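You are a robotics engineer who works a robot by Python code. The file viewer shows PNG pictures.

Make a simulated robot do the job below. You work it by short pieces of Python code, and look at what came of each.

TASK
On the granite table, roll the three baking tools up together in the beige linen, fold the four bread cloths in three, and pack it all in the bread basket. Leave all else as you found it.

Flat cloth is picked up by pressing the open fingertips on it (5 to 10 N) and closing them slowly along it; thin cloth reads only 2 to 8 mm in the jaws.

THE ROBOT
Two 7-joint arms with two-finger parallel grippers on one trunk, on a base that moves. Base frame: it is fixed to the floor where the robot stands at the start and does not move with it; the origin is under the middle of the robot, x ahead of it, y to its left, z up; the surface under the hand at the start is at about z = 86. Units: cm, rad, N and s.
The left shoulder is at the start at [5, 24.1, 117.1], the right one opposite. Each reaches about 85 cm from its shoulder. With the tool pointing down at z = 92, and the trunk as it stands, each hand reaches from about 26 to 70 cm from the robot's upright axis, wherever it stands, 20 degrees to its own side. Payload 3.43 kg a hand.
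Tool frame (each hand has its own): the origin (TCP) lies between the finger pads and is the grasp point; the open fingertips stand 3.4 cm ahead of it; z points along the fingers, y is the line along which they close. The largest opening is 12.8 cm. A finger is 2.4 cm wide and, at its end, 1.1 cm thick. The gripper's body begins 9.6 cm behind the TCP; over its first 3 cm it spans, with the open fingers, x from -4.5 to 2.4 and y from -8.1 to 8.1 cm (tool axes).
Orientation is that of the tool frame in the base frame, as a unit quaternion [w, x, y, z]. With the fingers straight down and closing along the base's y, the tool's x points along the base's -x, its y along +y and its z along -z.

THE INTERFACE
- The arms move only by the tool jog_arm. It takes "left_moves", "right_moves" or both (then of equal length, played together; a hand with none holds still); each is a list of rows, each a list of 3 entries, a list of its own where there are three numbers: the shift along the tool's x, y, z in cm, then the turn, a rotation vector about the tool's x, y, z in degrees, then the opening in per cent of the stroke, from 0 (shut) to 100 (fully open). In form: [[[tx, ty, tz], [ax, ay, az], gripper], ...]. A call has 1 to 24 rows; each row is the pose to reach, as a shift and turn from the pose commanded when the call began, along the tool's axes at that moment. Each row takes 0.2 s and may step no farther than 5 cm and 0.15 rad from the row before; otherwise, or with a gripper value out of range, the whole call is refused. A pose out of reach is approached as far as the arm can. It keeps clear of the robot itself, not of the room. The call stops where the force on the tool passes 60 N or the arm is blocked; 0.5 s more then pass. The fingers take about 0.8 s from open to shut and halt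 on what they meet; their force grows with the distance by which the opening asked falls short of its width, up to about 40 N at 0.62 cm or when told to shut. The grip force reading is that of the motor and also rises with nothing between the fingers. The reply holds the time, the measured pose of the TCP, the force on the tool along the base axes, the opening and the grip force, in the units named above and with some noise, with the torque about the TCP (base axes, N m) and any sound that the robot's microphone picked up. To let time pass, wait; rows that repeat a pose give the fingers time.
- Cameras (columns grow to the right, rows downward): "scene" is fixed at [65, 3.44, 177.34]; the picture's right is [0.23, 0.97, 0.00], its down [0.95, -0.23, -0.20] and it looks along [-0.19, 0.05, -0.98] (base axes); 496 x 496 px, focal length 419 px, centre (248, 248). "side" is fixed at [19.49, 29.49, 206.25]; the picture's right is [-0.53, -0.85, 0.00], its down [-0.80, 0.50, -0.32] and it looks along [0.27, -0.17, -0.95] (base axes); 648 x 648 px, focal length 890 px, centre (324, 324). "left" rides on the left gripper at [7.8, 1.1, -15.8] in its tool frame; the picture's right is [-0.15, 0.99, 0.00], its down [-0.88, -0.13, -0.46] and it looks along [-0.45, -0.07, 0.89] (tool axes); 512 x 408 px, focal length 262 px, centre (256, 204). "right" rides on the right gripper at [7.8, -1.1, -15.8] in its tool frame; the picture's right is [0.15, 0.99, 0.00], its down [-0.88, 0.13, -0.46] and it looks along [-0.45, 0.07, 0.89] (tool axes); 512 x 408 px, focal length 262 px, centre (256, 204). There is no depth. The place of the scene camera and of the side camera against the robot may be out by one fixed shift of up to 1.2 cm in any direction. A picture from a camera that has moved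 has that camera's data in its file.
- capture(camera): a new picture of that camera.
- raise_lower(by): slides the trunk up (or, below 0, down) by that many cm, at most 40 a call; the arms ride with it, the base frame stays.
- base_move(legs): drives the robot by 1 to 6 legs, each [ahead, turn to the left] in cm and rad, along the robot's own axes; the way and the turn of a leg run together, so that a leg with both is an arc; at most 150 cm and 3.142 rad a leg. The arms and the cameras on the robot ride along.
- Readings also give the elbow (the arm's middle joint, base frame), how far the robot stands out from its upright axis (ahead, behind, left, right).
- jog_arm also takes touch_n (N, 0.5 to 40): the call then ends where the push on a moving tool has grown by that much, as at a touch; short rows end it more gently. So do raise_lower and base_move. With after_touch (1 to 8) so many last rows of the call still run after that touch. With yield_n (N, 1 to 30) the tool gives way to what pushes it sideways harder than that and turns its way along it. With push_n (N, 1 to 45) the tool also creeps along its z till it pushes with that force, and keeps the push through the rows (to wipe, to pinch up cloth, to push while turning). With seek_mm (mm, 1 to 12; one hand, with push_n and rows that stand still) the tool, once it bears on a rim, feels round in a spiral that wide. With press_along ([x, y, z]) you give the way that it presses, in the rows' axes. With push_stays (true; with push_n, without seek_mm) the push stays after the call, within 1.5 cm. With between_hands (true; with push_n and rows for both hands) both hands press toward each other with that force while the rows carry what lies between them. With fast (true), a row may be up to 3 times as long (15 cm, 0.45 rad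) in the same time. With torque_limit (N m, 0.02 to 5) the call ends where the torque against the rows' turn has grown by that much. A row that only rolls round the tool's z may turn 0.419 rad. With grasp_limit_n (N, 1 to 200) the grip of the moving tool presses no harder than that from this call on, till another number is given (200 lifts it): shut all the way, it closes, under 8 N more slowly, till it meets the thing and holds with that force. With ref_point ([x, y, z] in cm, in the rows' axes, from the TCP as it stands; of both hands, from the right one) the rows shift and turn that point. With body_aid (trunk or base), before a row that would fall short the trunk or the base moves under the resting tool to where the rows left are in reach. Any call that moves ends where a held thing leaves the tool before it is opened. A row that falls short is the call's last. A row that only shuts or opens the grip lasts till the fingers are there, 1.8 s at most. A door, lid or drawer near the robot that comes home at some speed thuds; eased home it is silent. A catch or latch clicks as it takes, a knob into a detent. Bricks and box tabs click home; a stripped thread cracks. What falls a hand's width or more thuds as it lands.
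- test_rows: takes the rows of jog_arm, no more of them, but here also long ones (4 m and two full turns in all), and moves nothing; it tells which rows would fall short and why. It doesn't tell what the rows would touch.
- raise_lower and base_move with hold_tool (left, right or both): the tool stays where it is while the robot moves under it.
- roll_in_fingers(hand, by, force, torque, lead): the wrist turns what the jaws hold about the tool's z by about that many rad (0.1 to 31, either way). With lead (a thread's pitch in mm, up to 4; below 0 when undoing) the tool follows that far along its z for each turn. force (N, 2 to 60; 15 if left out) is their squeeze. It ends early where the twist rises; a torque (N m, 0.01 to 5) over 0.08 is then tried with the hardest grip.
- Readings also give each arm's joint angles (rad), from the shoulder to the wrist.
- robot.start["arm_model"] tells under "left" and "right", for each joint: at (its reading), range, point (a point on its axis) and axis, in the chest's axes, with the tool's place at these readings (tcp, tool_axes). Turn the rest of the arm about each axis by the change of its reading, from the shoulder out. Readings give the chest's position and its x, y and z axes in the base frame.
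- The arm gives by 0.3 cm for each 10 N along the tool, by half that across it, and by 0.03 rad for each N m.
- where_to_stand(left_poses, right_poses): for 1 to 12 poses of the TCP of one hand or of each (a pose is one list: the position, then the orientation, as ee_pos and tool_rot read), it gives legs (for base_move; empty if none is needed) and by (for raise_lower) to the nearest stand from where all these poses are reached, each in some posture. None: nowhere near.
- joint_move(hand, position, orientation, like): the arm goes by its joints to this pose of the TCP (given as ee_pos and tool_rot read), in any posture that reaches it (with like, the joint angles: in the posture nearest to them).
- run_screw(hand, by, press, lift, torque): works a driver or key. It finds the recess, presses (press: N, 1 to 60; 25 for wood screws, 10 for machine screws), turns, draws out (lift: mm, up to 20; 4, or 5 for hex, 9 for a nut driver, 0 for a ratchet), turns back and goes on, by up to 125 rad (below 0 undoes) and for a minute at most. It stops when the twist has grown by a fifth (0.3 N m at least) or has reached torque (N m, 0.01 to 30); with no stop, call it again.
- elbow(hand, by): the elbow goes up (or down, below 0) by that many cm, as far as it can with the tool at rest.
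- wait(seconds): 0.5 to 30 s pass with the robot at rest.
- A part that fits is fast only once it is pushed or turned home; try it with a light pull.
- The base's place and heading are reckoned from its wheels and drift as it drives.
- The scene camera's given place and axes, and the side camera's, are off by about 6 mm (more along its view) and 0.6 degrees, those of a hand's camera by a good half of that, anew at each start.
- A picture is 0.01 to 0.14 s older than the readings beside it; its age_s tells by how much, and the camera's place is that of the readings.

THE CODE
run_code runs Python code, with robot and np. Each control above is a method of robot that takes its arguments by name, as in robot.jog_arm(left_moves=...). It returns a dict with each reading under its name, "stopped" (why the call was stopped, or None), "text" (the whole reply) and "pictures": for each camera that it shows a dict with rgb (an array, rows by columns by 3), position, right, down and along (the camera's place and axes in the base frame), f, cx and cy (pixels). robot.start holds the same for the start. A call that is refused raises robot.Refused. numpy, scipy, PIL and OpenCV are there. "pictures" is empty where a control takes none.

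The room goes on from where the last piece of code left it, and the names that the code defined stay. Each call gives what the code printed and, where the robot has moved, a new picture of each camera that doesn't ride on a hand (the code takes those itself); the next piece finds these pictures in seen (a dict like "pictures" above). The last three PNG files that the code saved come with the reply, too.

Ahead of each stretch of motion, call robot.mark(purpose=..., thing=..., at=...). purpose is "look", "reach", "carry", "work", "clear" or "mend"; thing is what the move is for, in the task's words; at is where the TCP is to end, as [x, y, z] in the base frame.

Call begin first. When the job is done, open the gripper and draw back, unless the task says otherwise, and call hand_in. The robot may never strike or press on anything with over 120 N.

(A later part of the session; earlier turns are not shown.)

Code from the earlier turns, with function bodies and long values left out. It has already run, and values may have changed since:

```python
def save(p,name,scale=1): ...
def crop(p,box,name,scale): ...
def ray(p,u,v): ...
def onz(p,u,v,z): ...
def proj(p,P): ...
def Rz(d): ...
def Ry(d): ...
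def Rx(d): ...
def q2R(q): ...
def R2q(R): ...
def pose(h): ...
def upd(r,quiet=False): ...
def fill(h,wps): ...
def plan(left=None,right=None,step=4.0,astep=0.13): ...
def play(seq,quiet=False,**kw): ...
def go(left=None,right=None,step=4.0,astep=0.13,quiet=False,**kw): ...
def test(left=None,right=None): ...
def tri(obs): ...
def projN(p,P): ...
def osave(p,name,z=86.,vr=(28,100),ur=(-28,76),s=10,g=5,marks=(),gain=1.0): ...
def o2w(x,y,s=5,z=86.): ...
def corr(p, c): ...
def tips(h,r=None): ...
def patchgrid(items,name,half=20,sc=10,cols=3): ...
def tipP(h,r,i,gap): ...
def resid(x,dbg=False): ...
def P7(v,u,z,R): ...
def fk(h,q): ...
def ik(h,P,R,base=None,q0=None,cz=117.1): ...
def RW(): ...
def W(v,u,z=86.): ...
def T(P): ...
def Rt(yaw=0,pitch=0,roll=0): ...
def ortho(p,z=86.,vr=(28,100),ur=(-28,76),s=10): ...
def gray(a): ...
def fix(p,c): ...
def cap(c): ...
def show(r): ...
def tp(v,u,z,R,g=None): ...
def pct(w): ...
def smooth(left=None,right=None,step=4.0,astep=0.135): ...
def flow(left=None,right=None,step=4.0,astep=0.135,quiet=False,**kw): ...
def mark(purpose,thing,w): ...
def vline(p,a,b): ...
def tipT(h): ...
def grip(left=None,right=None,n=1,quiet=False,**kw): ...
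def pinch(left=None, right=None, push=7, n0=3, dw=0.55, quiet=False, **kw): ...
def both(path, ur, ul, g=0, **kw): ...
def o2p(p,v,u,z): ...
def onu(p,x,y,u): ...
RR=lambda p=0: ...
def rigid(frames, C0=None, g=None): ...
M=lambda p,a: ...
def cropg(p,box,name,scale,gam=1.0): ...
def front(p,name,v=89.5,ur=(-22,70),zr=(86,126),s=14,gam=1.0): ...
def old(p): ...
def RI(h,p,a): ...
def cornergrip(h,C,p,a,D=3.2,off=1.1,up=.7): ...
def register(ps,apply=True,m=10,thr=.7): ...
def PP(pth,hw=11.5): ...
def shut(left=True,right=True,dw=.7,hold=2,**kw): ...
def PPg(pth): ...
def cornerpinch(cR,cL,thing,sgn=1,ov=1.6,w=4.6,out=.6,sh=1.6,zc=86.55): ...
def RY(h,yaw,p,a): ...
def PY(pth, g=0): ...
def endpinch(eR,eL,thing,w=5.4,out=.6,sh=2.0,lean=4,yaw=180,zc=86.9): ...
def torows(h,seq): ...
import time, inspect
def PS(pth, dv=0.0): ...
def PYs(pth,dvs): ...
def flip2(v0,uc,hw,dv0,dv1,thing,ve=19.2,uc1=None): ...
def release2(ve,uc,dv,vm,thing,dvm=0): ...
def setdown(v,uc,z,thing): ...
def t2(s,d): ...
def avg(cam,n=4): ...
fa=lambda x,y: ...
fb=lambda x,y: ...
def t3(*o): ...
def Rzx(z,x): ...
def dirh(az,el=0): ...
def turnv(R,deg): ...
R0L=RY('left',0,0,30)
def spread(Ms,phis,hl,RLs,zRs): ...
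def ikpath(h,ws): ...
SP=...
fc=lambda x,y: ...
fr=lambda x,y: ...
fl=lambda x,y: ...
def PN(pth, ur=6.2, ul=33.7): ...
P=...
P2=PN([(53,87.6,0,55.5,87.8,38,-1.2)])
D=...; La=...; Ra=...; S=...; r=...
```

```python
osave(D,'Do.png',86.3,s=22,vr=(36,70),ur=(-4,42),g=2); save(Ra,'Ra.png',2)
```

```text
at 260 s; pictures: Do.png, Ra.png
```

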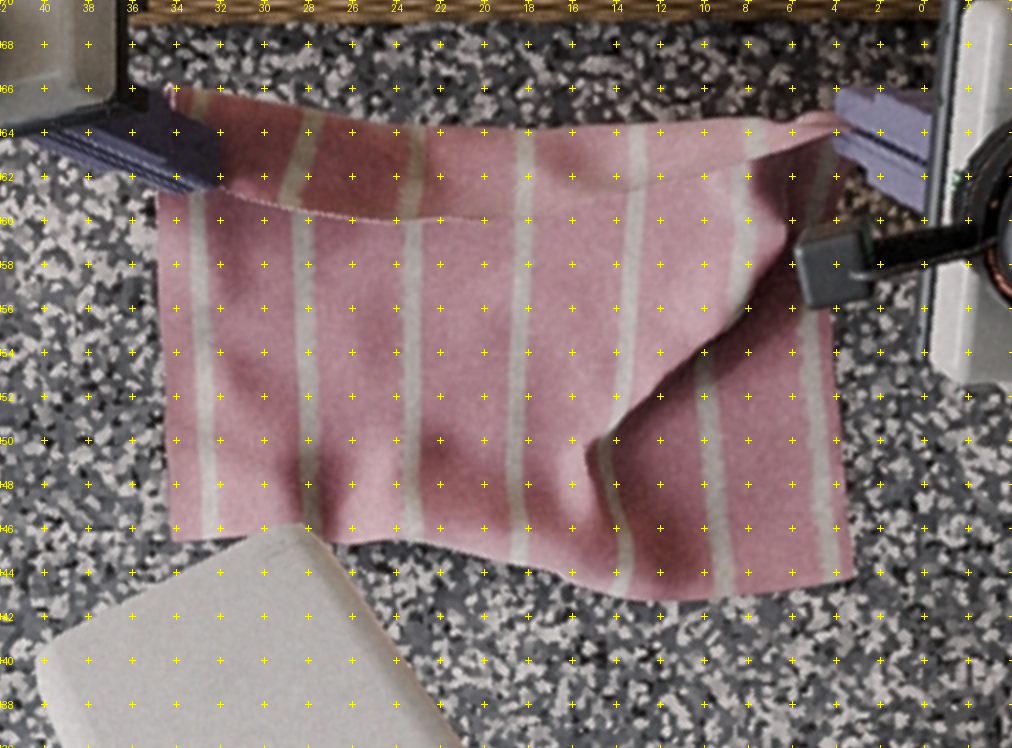

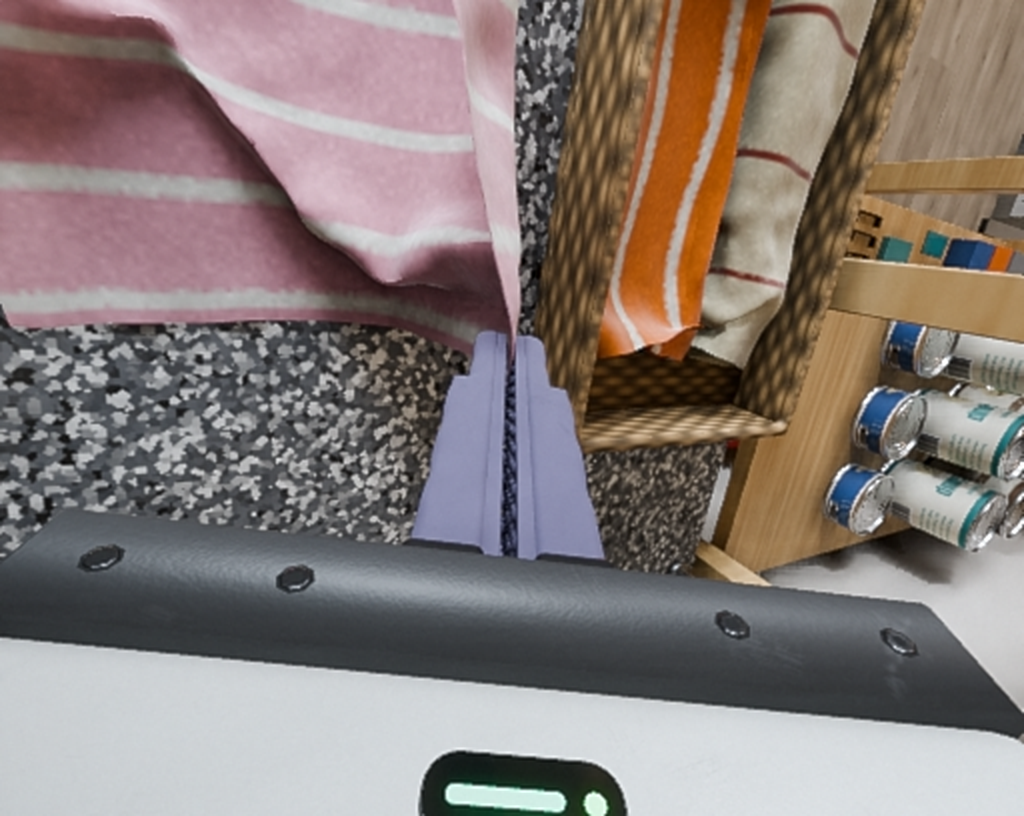

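```python
P=dict(left=[tp(59.6,32.6,96.8,RI('left',2,30),0),tp(61.3,32.6,95.6,RI('left',2,30),0)],right=[tp(60.8,3.4,99.2,RY('right',90,26,4),0),tp(63.3,3.2,97.6,RY('right',90,28,4),0)])
mark('work','pink bread cloth',P['right'][-1]); r=flow(**P,step=1.2)
S=cap('scene'); La=cap('left'); Ra=cap('right'); D=cap('side')
osave(D,'Do.png',86.3,s=22,vr=(36,70),ur=(-4,42),g=2); save(La,'La.png',1.5); save(Ra,'Ra.png',1.5)
```

```text
t=261.4 stopped=None chest=[ 12.6  23.4 117. ]
 left: vuz=[61.1  34.23 98.58] tip=[61.2  32.53 95.64] z=[ 0.03 -0.5  -0.87] y=[ 0.02  0.87 -0.5 ] F=[ 2.1 -0.9  0.3] w=0.17 gf=40.5 j=[1.59, 0.81, -1.54, 1.72, -1.24, 1.19, -2.29] el=[ 41.  69. 118.]
 right: vuz=[ 61.72   3.   100.6 ] tip=[63.31  3.23 97.6 ] z=[ 0.47  0.07 -0.88] y=[0.88 0.   0.47] F=[ 0.5 -2.8  0.8] w=0.17 gf=40.1 j=[2.13, 0.9, -2.07, 2.11, -1.75, 1.1, -0.34] el=[ 36. -24. 127.]
  >> left joints allow a turn about the tool's z of: [0.698, -5.76] | right joints allow a turn about the tool's z of: [3.316, -2.618]
at 261 s; pictures: scene, side, Do.png, La.png, Ra.png
```

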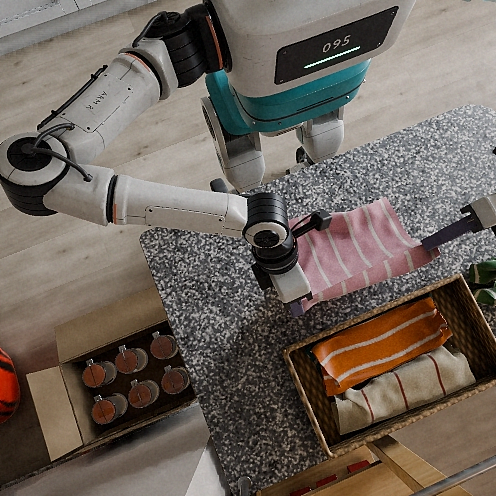

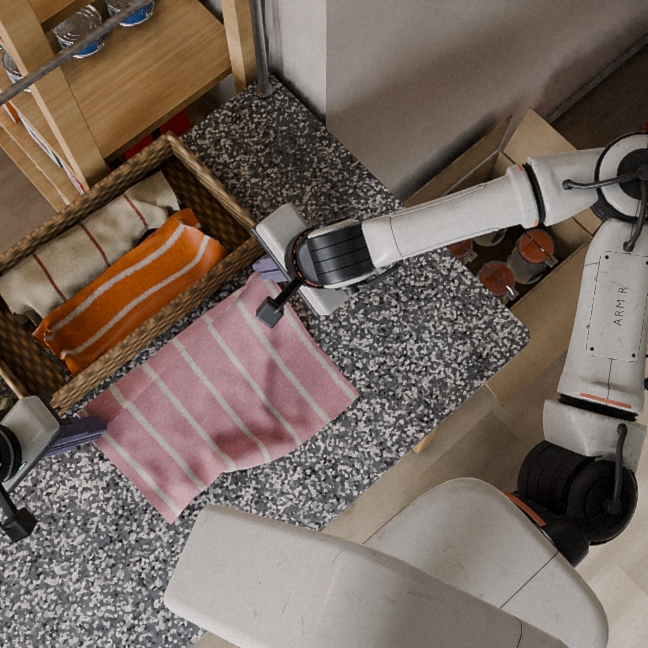

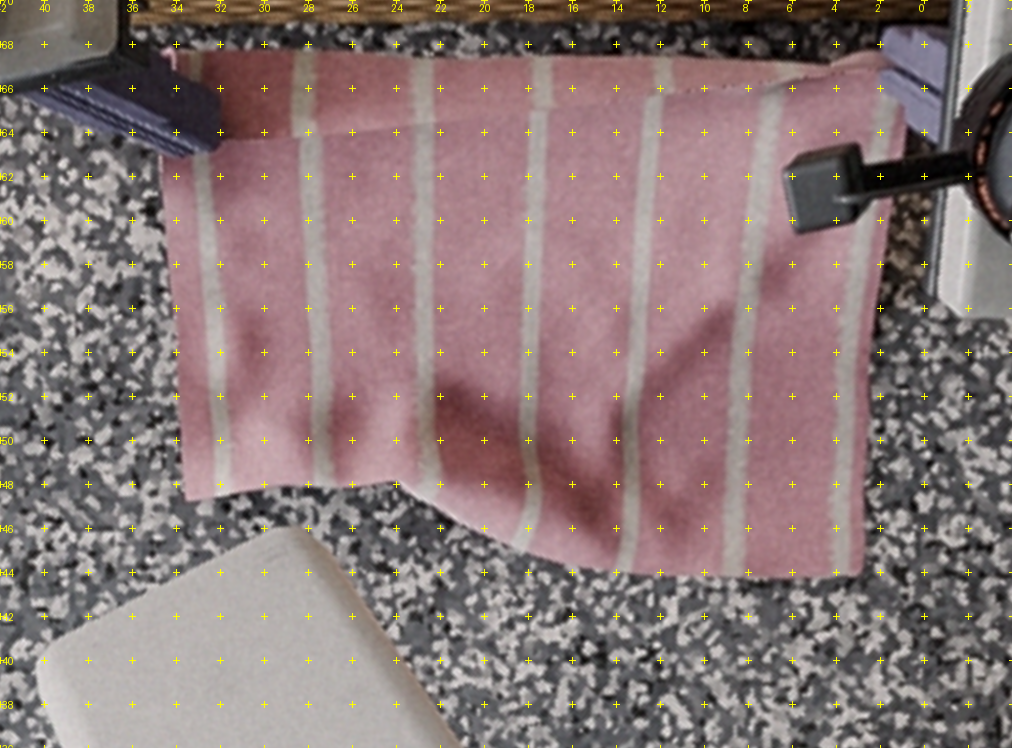

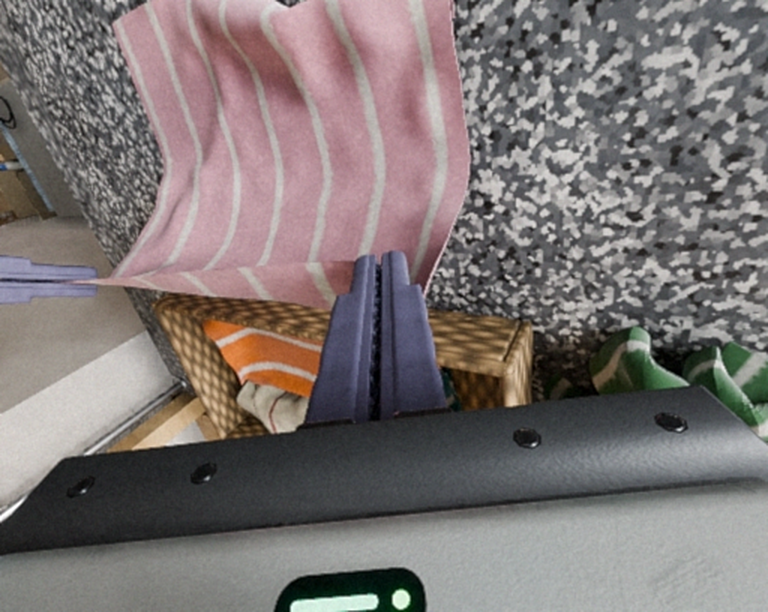

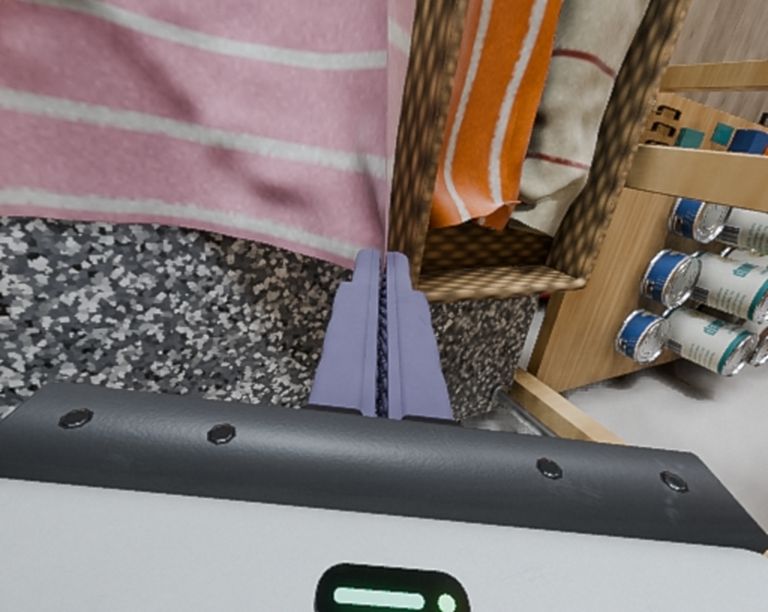

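```python
L_=[(62.6,32.4,94.3),(63.3,32.3,92.6),(62,32.2,90.4),(59.5,32.2,88.6),(57.9,32.2,87.6)]
R_=[(66,3.4,97.2,28),(66.6,3.4,94.2,30),(64.7,3.3,91,33),(61.8,3.2,88.8,37),(60,3.2,87.7,40)]
P=dict(left=[tp(*q,RI('left',0,30),0) for q in L_],right=[tp(*q[:3],RY('right',90,q[3],4),0) for q in R_])
r=test(**P)
if 'every row' in r['text']:
    mark('work','pink bread cloth',P['right'][-1]); r=flow(**P,step=1.6)
    S=cap('scene'); La=cap('left'); Ra=cap('right'); D=cap('side')
    osave(D,'Do.png',86.6,s=22,vr=(40,72),ur=(-4,42),g=2); save(La,'La.png',1.5); save(Ra,'Ra.png',1.5)
```

```text
every row is in reach
t=263.9 stopped=None chest=[ 12.6  23.4 117.1]
 left: vuz=[57.91 34.   90.55] tip=[57.92 32.31 87.6 ] z=[ 0.   -0.5  -0.87] y=[-0.    0.87 -0.5 ] F=[ 4.   0.5 -0.2] w=0.17 gf=40.0 j=[1.45, 0.85, -1.61, 1.82, -1.36, 1.04, -2.26] el=[ 40.  69. 114.]
 right: vuz=[57.85  2.95 90.39] tip=[60.03  3.19 87.79] z=[ 0.64  0.07 -0.76] y=[ 0.77 -0.    0.64] F=[-0.9  0.6 -0.4] w=0.17 gf=40.1 j=[1.78, 0.98, -2.17, 2.37, -2.57, 1.1, 0.13] el=[ 36. -26. 120.]
  >> left joints allow a turn about the tool's z of: [0.698, -5.76] | right joints allow a turn about the tool's z of: [4.014, -3.316]
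at 264 s; pictures: scene, side, Do.png, La.png, Ra.png
```

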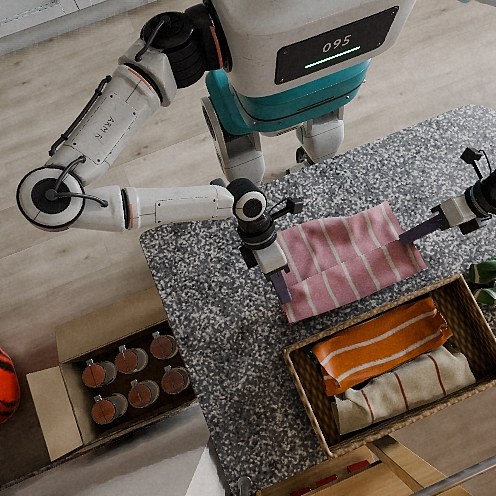

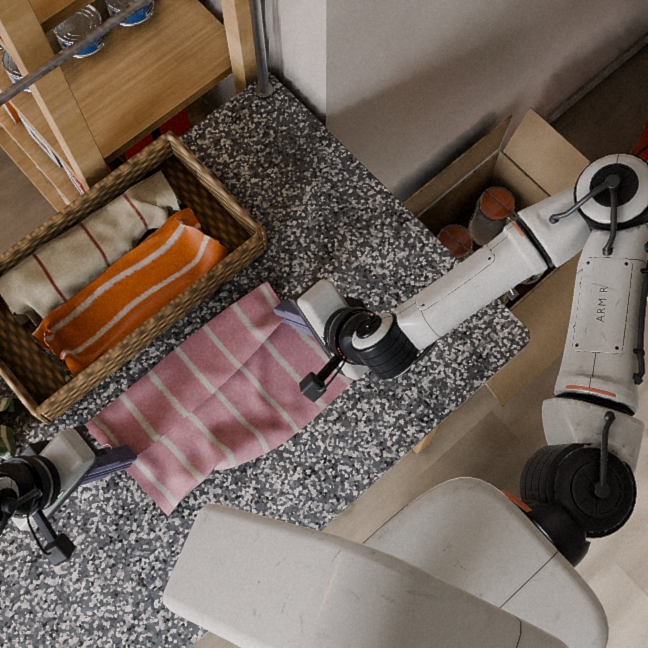

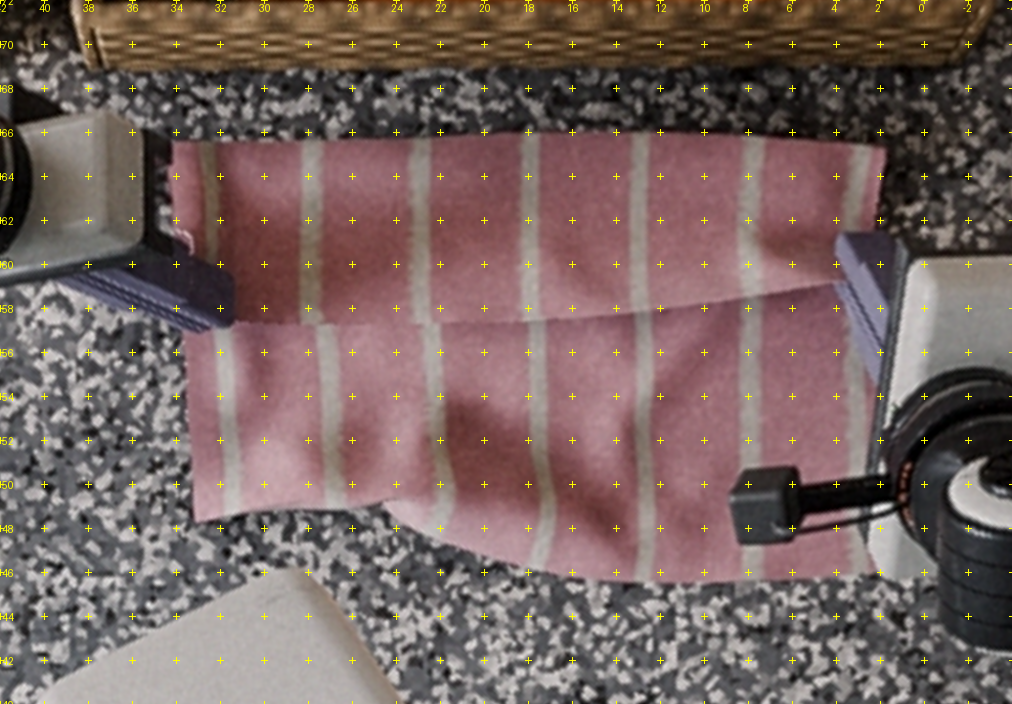

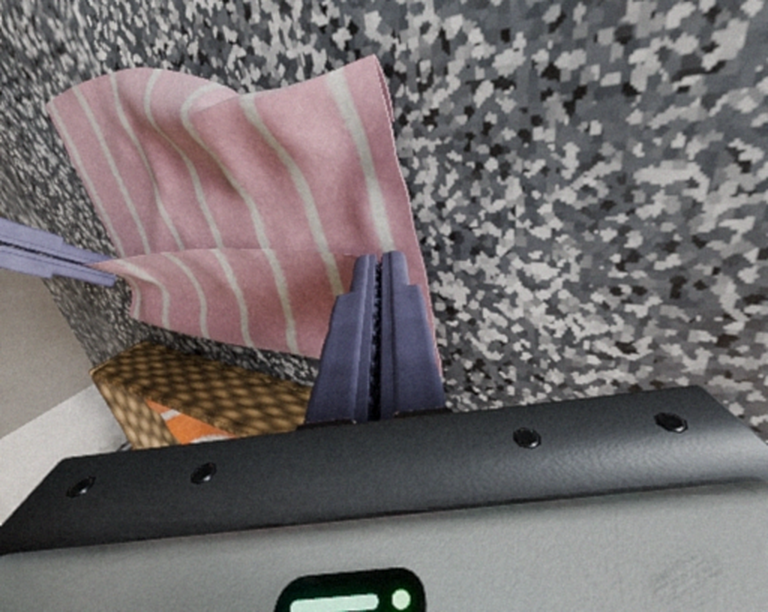

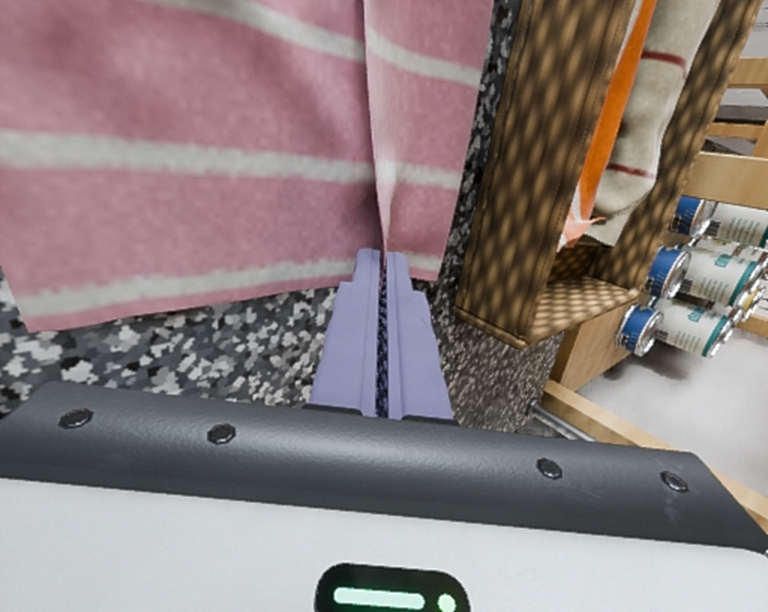

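```python
La=avg('left'); S=avg('scene'); D=avg('side')
cropg(La,(100,20,300,170),'a.png',5,1.0); cropg(S,(320,185,440,285),'b.png',8,.8); cropg(D,(110,420,270,530),'c.png',6,.8)
```

```text
at 264 s; pictures: a.png, b.png, c.png
```

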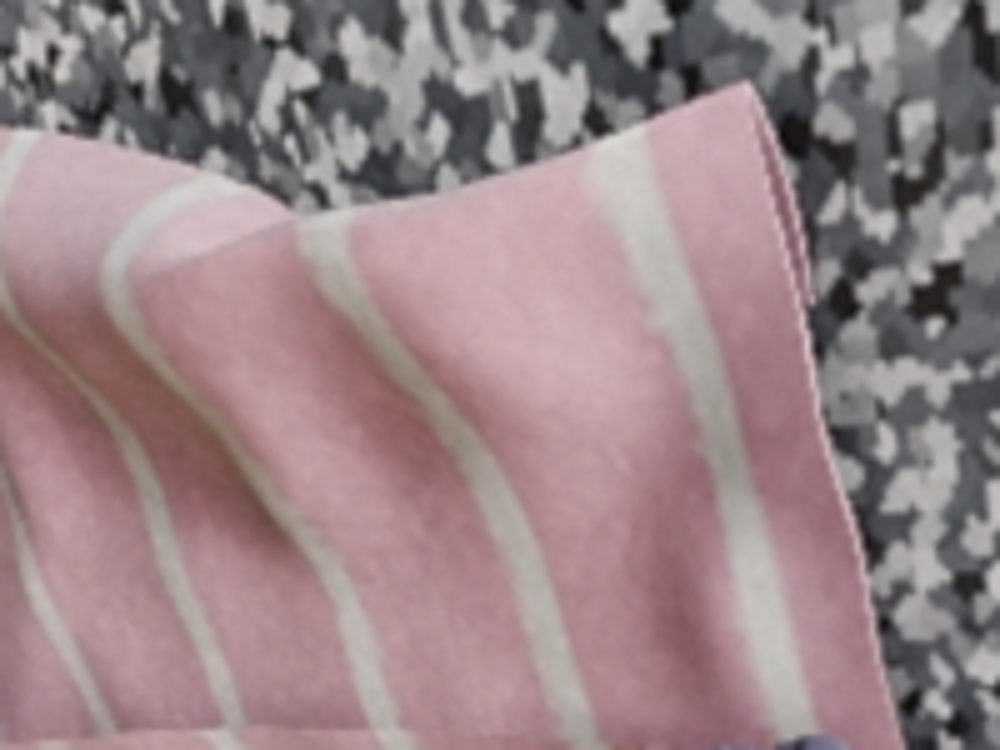

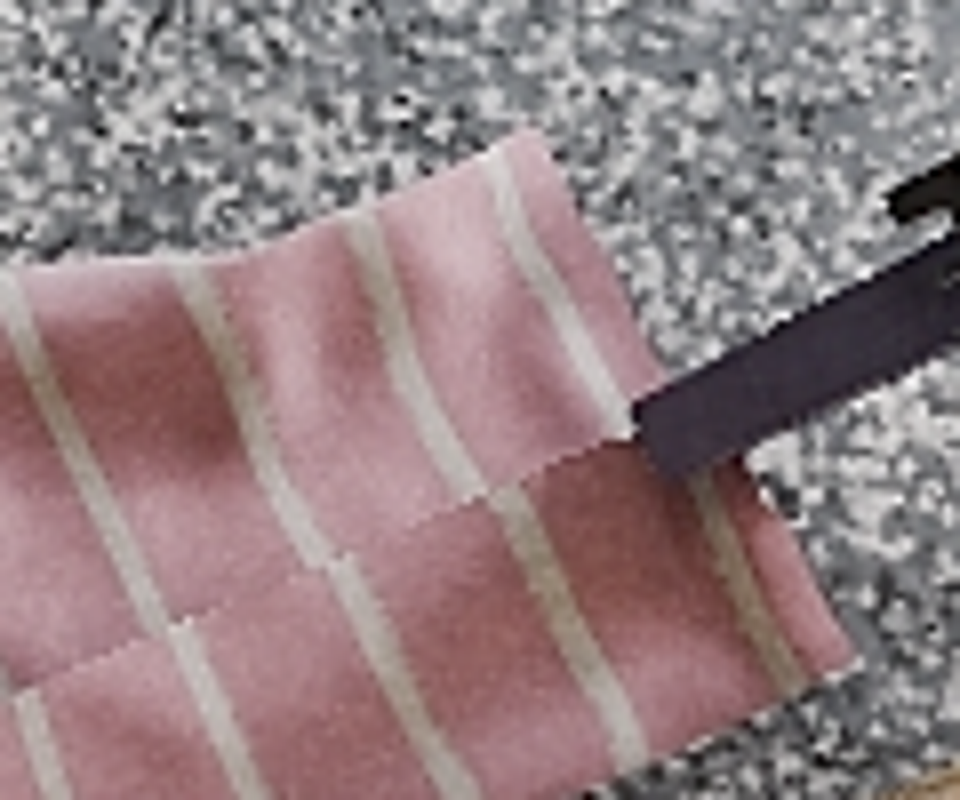

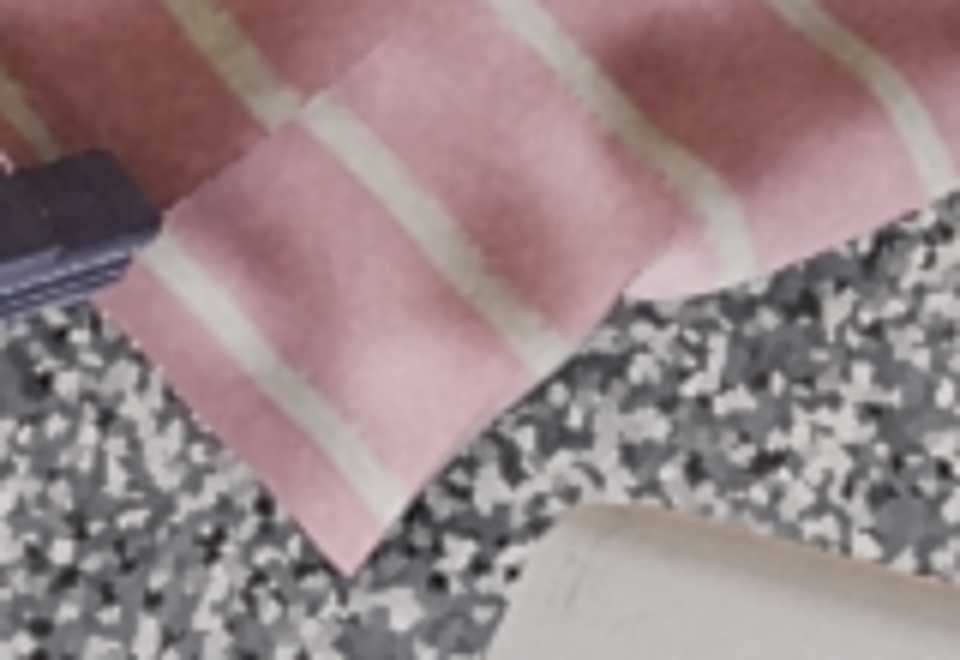

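```python
def PN2(L_,R_): return dict(left=[tp(*q[:3],RI('left',q[3],30),0) for q in L_],right=[tp(*q[:3],RY('right',90,q[3],5),0) for q in R_])
P=PN2([(57,32.5,94,1),(50,33,104.5,6),(40.5,33.3,113,10)],[(59,3.5,95,32),(51.5,4,106.3,24),(42,4.3,115.3,16)])
r=test(**P)
if 'every row' in r['text']:
    mark('mend','pink bread cloth',P['right'][-1]); r=flow(**P,step=[2.2,3,2.6])
    time.sleep(2)
    S=cap('scene'); La=cap('left'); Ra=cap('right'); D=cap('side')
    save(La,'La.png',2); save(Ra,'Ra.png',2); crop(S,(230,70,480,270),'S.png',4)
```

```text
every row is in reach
t=267.1 stopped=None chest=[ 12.6  23.4 117. ]
 left: vuz=[ 39.97  35.12 115.79] tip=[ 40.47  33.42 112.89] z=[ 0.15 -0.5  -0.85] y=[ 0.08  0.87 -0.49] F=[ 4.5 -1.  -0.7] w=0.17 gf=39.4 j=[2.04, 1.11, -1.22, 2.37, -0.92, 1.37, -1.75] el=[ 31.  74. 125.]
 right: vuz=[ 40.98   4.07 118.51] tip=[ 41.93   4.37 115.26] z=[ 0.28  0.09 -0.96] y=[0.96 0.   0.28] F=[ 0.8  1.1 -1.7] w=0.17 gf=39.5 j=[2.58, 1.01, -1.63, 2.27, -0.89, 1.66, -0.27] el=[ 27. -26. 132.]
  >> left joints allow a turn about the tool's z of: [1.571, -5.061] | right joints allow a turn about the tool's z of: [3.316, -2.967]
at 269 s; pictures: scene, side, La.png, Ra.png, S.png
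```

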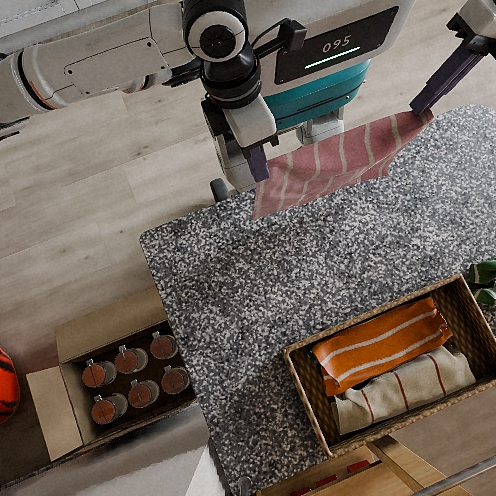

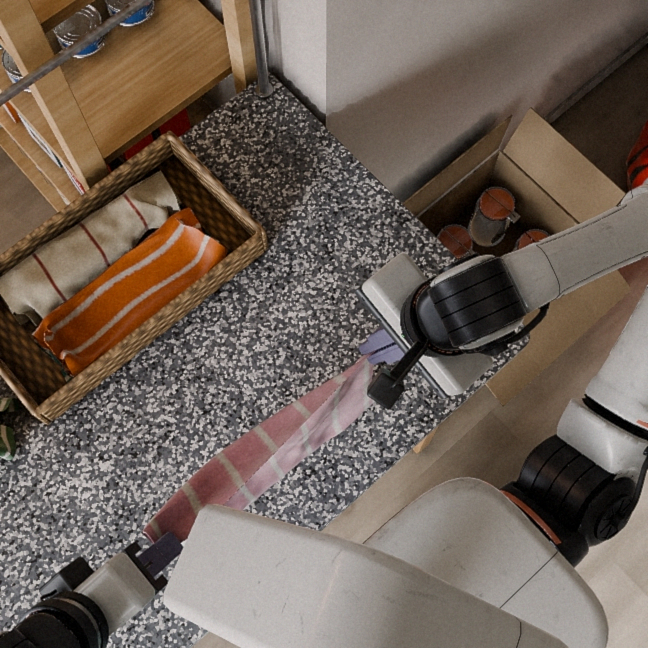

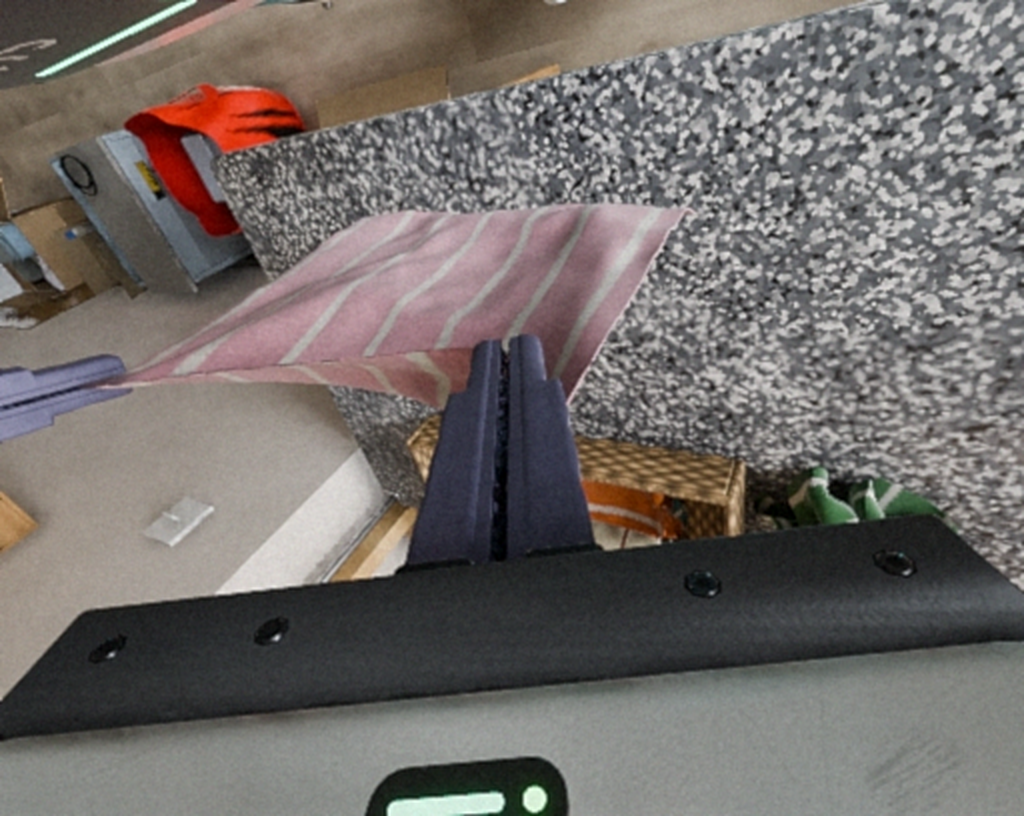

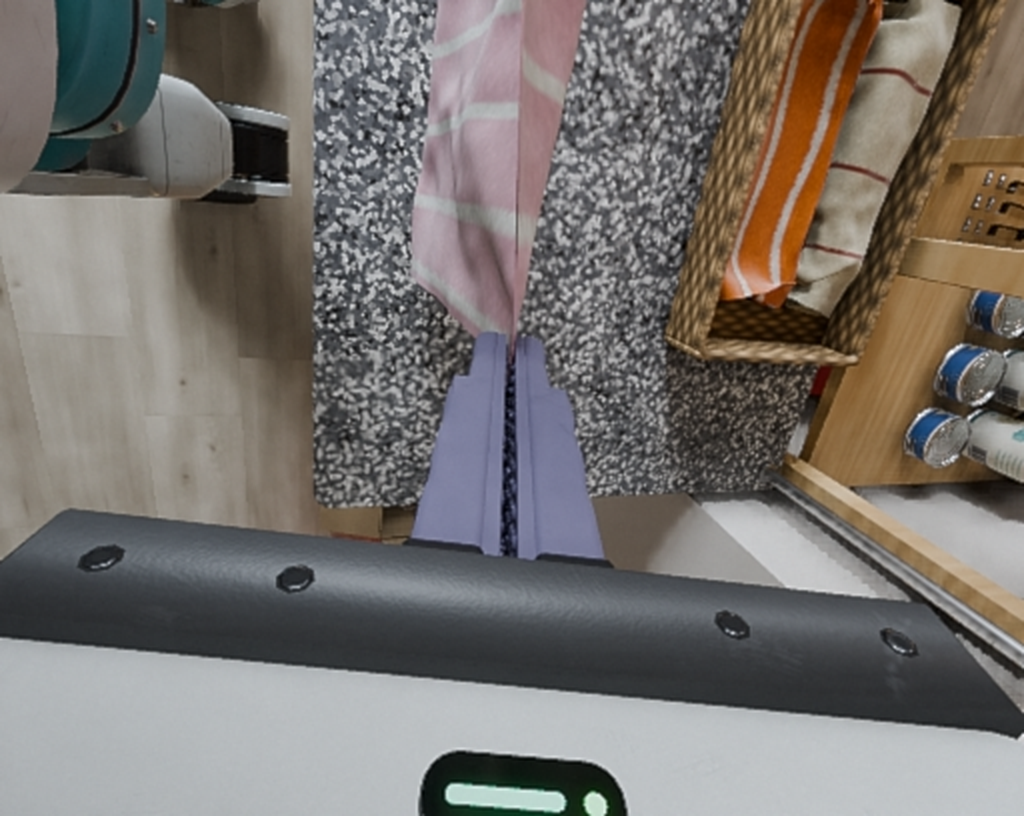

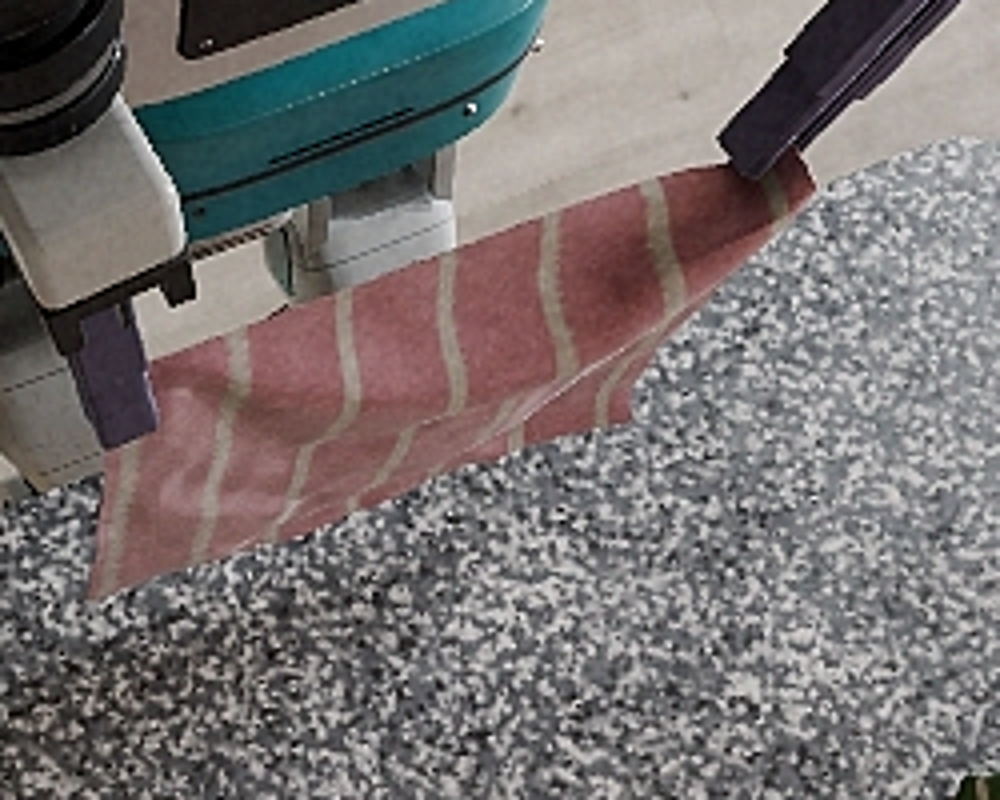

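```python
fc=lambda x,y:(S,230+x/4,70+y/4); fr=lambda x,y:(Ra,x/2,y/2); fl=lambda x,y:(La,x/2,y/2)
print('BL',t3(fl(686,208),fc(630,422)),t3(fl(697,214),fc(630,422)))
print('BR',t3(fr(412,280),fc(90,600)))
La=avg('left'); cropg(La,(270,80,370,160),'a.png',9,1.0)
```

```text
BL (array([43.2, 34.6, 89.2]), [[2.0, 2.4], [-1.8, -0.8]]) (array([43.4, 35. , 88.9]), [[0.1, 0.1], [-0.1, -0.0]])
BR (array([41.5,  2.9, 89.5]), [[0.8, -1.0], [-0.9, -0.2]])
at 269 s; pictures: a.png
```

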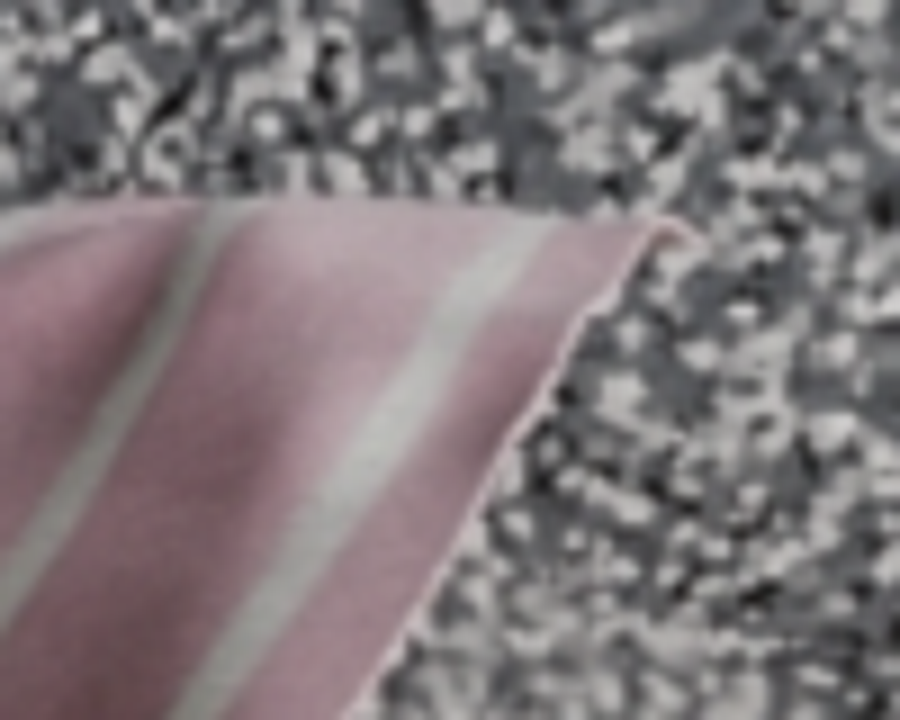

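```python
wl=[tp(51,33.3,113.3,RI('left',10,30),0),tp(61,33.3,112.6,RI('left',8,30),0)]
wr=[tp(52.5,4.3,115.4,RY('right',90,14,5),0),tp(62.5,4.3,114.6,RY('right',90,10,5),0)]
wl2=[tp(59,33.3,109.8,RI('left',6,30),0),tp(54.5,33.3,106,RI('left',3,32),0),tp(48.5,33.3,100.8,RY('left',15,0,36),0),tp(44.5,33.3,96,RY('left',50,0,43),0)]
wr2=[tp(60.5,4.3,111.8,RY('right',90,10,5),0),tp(56,4.3,107.8,RY('right',90,10,5),0),tp(49.5,4.3,102,RY('right',90,8,5),0),tp(45,4.3,96.3,RY('right',90,3,5),0)]
wl3=[tp(43,33.3,93.3,RY('left',90,0,45),0),tp(47,33.3,92.5,RY('left',135,0,45),0),tp(52,33.3,88,RY('left',180,0,45),0)]
wr3=[tp(43,4.3,93.3,RY('right',90,-8,5),0),tp(46,4.3,91.5,RY('right',90,-22,5),0),tp(50,4.3,87.8,RY('right',90,-38,5),0)]
r=test(left=wl+wl2+wl3,right=wr+wr2+wr3)
if 'every row' in r['text']:
    mark('mend','pink bread cloth',wr2[-1]); r=flow(left=wl+wl2,right=wr+wr2,step=[2.6,2.2,1.4,2.4,2.4,2.2],astep=.14)
    S=cap('scene'); La=cap('left'); Ra=cap('right'); D=cap('side')
    osave(D,'Do.png',86.3,s=22,vr=(36,72),ur=(-4,42),g=2); osave(S,'So.png',86.3,s=22,vr=(36,72),ur=(-4,42),g=2)
```

```text
every row is in reach
t=274.1 stopped=None chest=[ 12.6  23.4 117.1]
 left: vuz=[44.53 35.44 98.5 ] tip=[44.53 33.12 96.02] z=[-0.   -0.68 -0.73] y=[-0.76  0.47 -0.44] F=[4.7 1.6 2.3] w=0.17 gf=39.5 j=[1.51, 1.3, -1.56, 2.35, -1.18, 0.92, -1.37] el=[ 28.  77. 116.]
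 right: vuz=[44.77  3.91 99.57] tip=[44.95  4.21 96.19] z=[ 0.05  0.09 -0.99] y=[ 1.   -0.    0.05] F=[-0.8 -0.6  0.3] w=0.17 gf=39.5 j=[2.16, 1.01, -1.96, 2.37, -1.3, 1.34, -0.29] el=[ 33. -26. 126.]
  >> left joints allow a turn about the tool's z of: [1.571, -4.363] | right joints allow a turn about the tool's z of: [3.491, -2.618]
at 274 s; pictures: scene, side, Do.png, So.png
```

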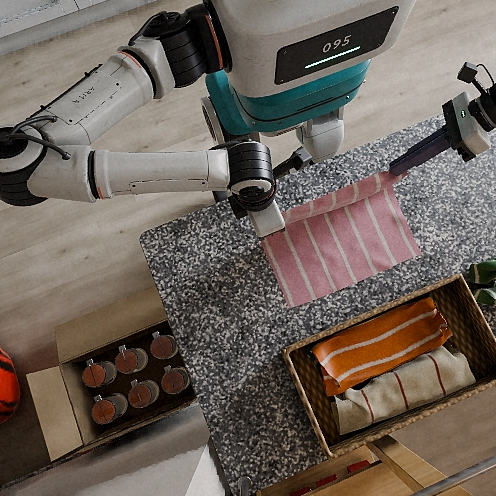

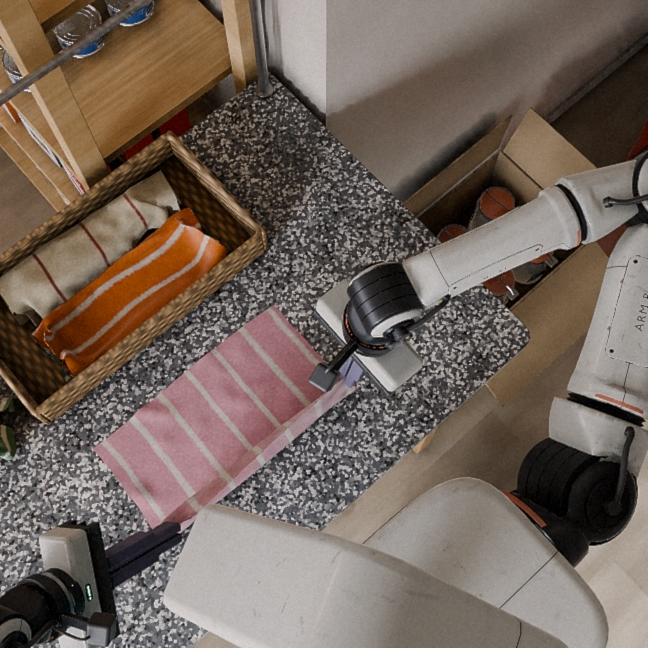

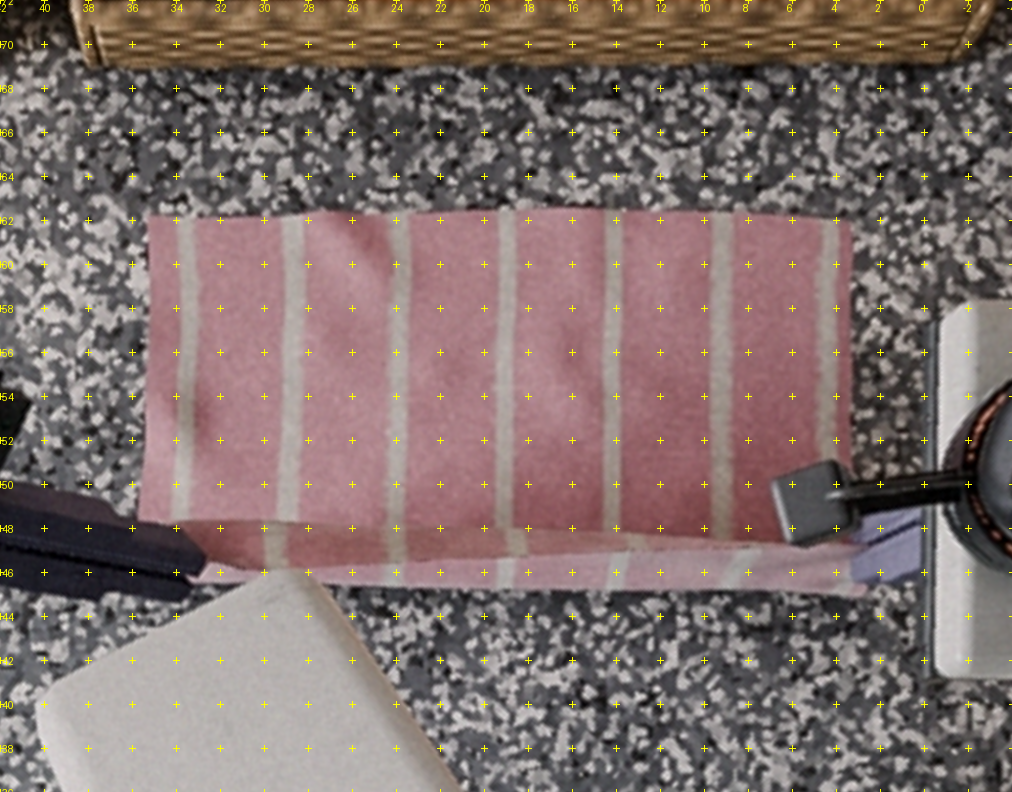

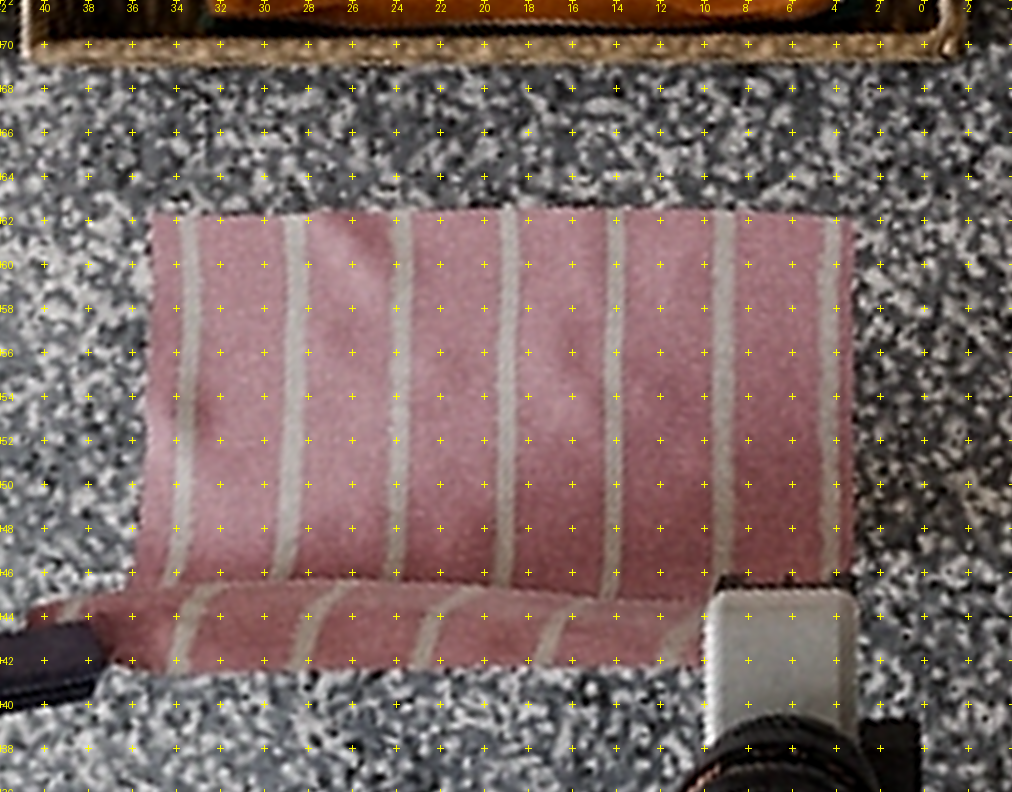

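```python
wl3=[tp(42.2,33.2,93.8,RY('left',90,0,45),0),tp(45.5,33.2,92.8,RY('left',132,0,45),0),tp(49.6,33.2,90.4,RY('left',166,0,45),0),tp(51.6,33.2,88,RY('left',180,0,45),0)]
wr3=[tp(42.4,4.3,93.4,RY('right',90,-6,5),0),tp(44.3,4.3,91.3,RY('right',90,-20,5),0),tp(47.7,4.3,89,RY('right',90,-33,5),0),tp(49.6,4.3,87.7,RY('right',90,-40,5),0)]
r=test(left=wl3,right=wr3)
if 'every row' in r['text']:
    mark('work','pink bread cloth',wr3[-1]); r=flow(left=wl3,right=wr3,step=1.8,astep=.14)
    S=cap('scene'); La=cap('left'); Ra=cap('right'); D=cap('side')
    osave(S,'So.png',86.6,s=22,vr=(36,68),ur=(-4,42),g=2); save(La,'La.png',1.5); save(Ra,'Ra.png',1.5)
```

```text
every row is in reach
t=278.3 stopped=None chest=[ 12.6  23.4 117.2]
 left: vuz=[51.69 35.6  90.44] tip=[51.71 33.2  88.03] z=[ 0.01 -0.71 -0.71] y=[-0.   -0.71  0.71] F=[ 2.6 -1.1  1.9] w=0.17 gf=40.1 j=[1.47, 1.12, -1.79, 2.03, -1.1, 0.74, 0.58] el=[ 33.  74. 115.]
 right: vuz=[51.73  4.05 90.33] tip=[49.55  4.35 87.74] z=[-0.64  0.09 -0.76] y=[ 0.77  0.   -0.64] F=[ 1.2 -0.9  0. ] w=0.17 gf=39.7 j=[1.66, 0.55, -2.02, 1.35, -0.87, 1.68, -0.87] el=[ 45. -16. 119.]
  >> left joints allow a turn about the tool's z of: [3.665, -2.967] | right joints allow a turn about the tool's z of: [4.014, -2.269]
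at 278 s; pictures: scene, side, So.png, La.png, Ra.png
```

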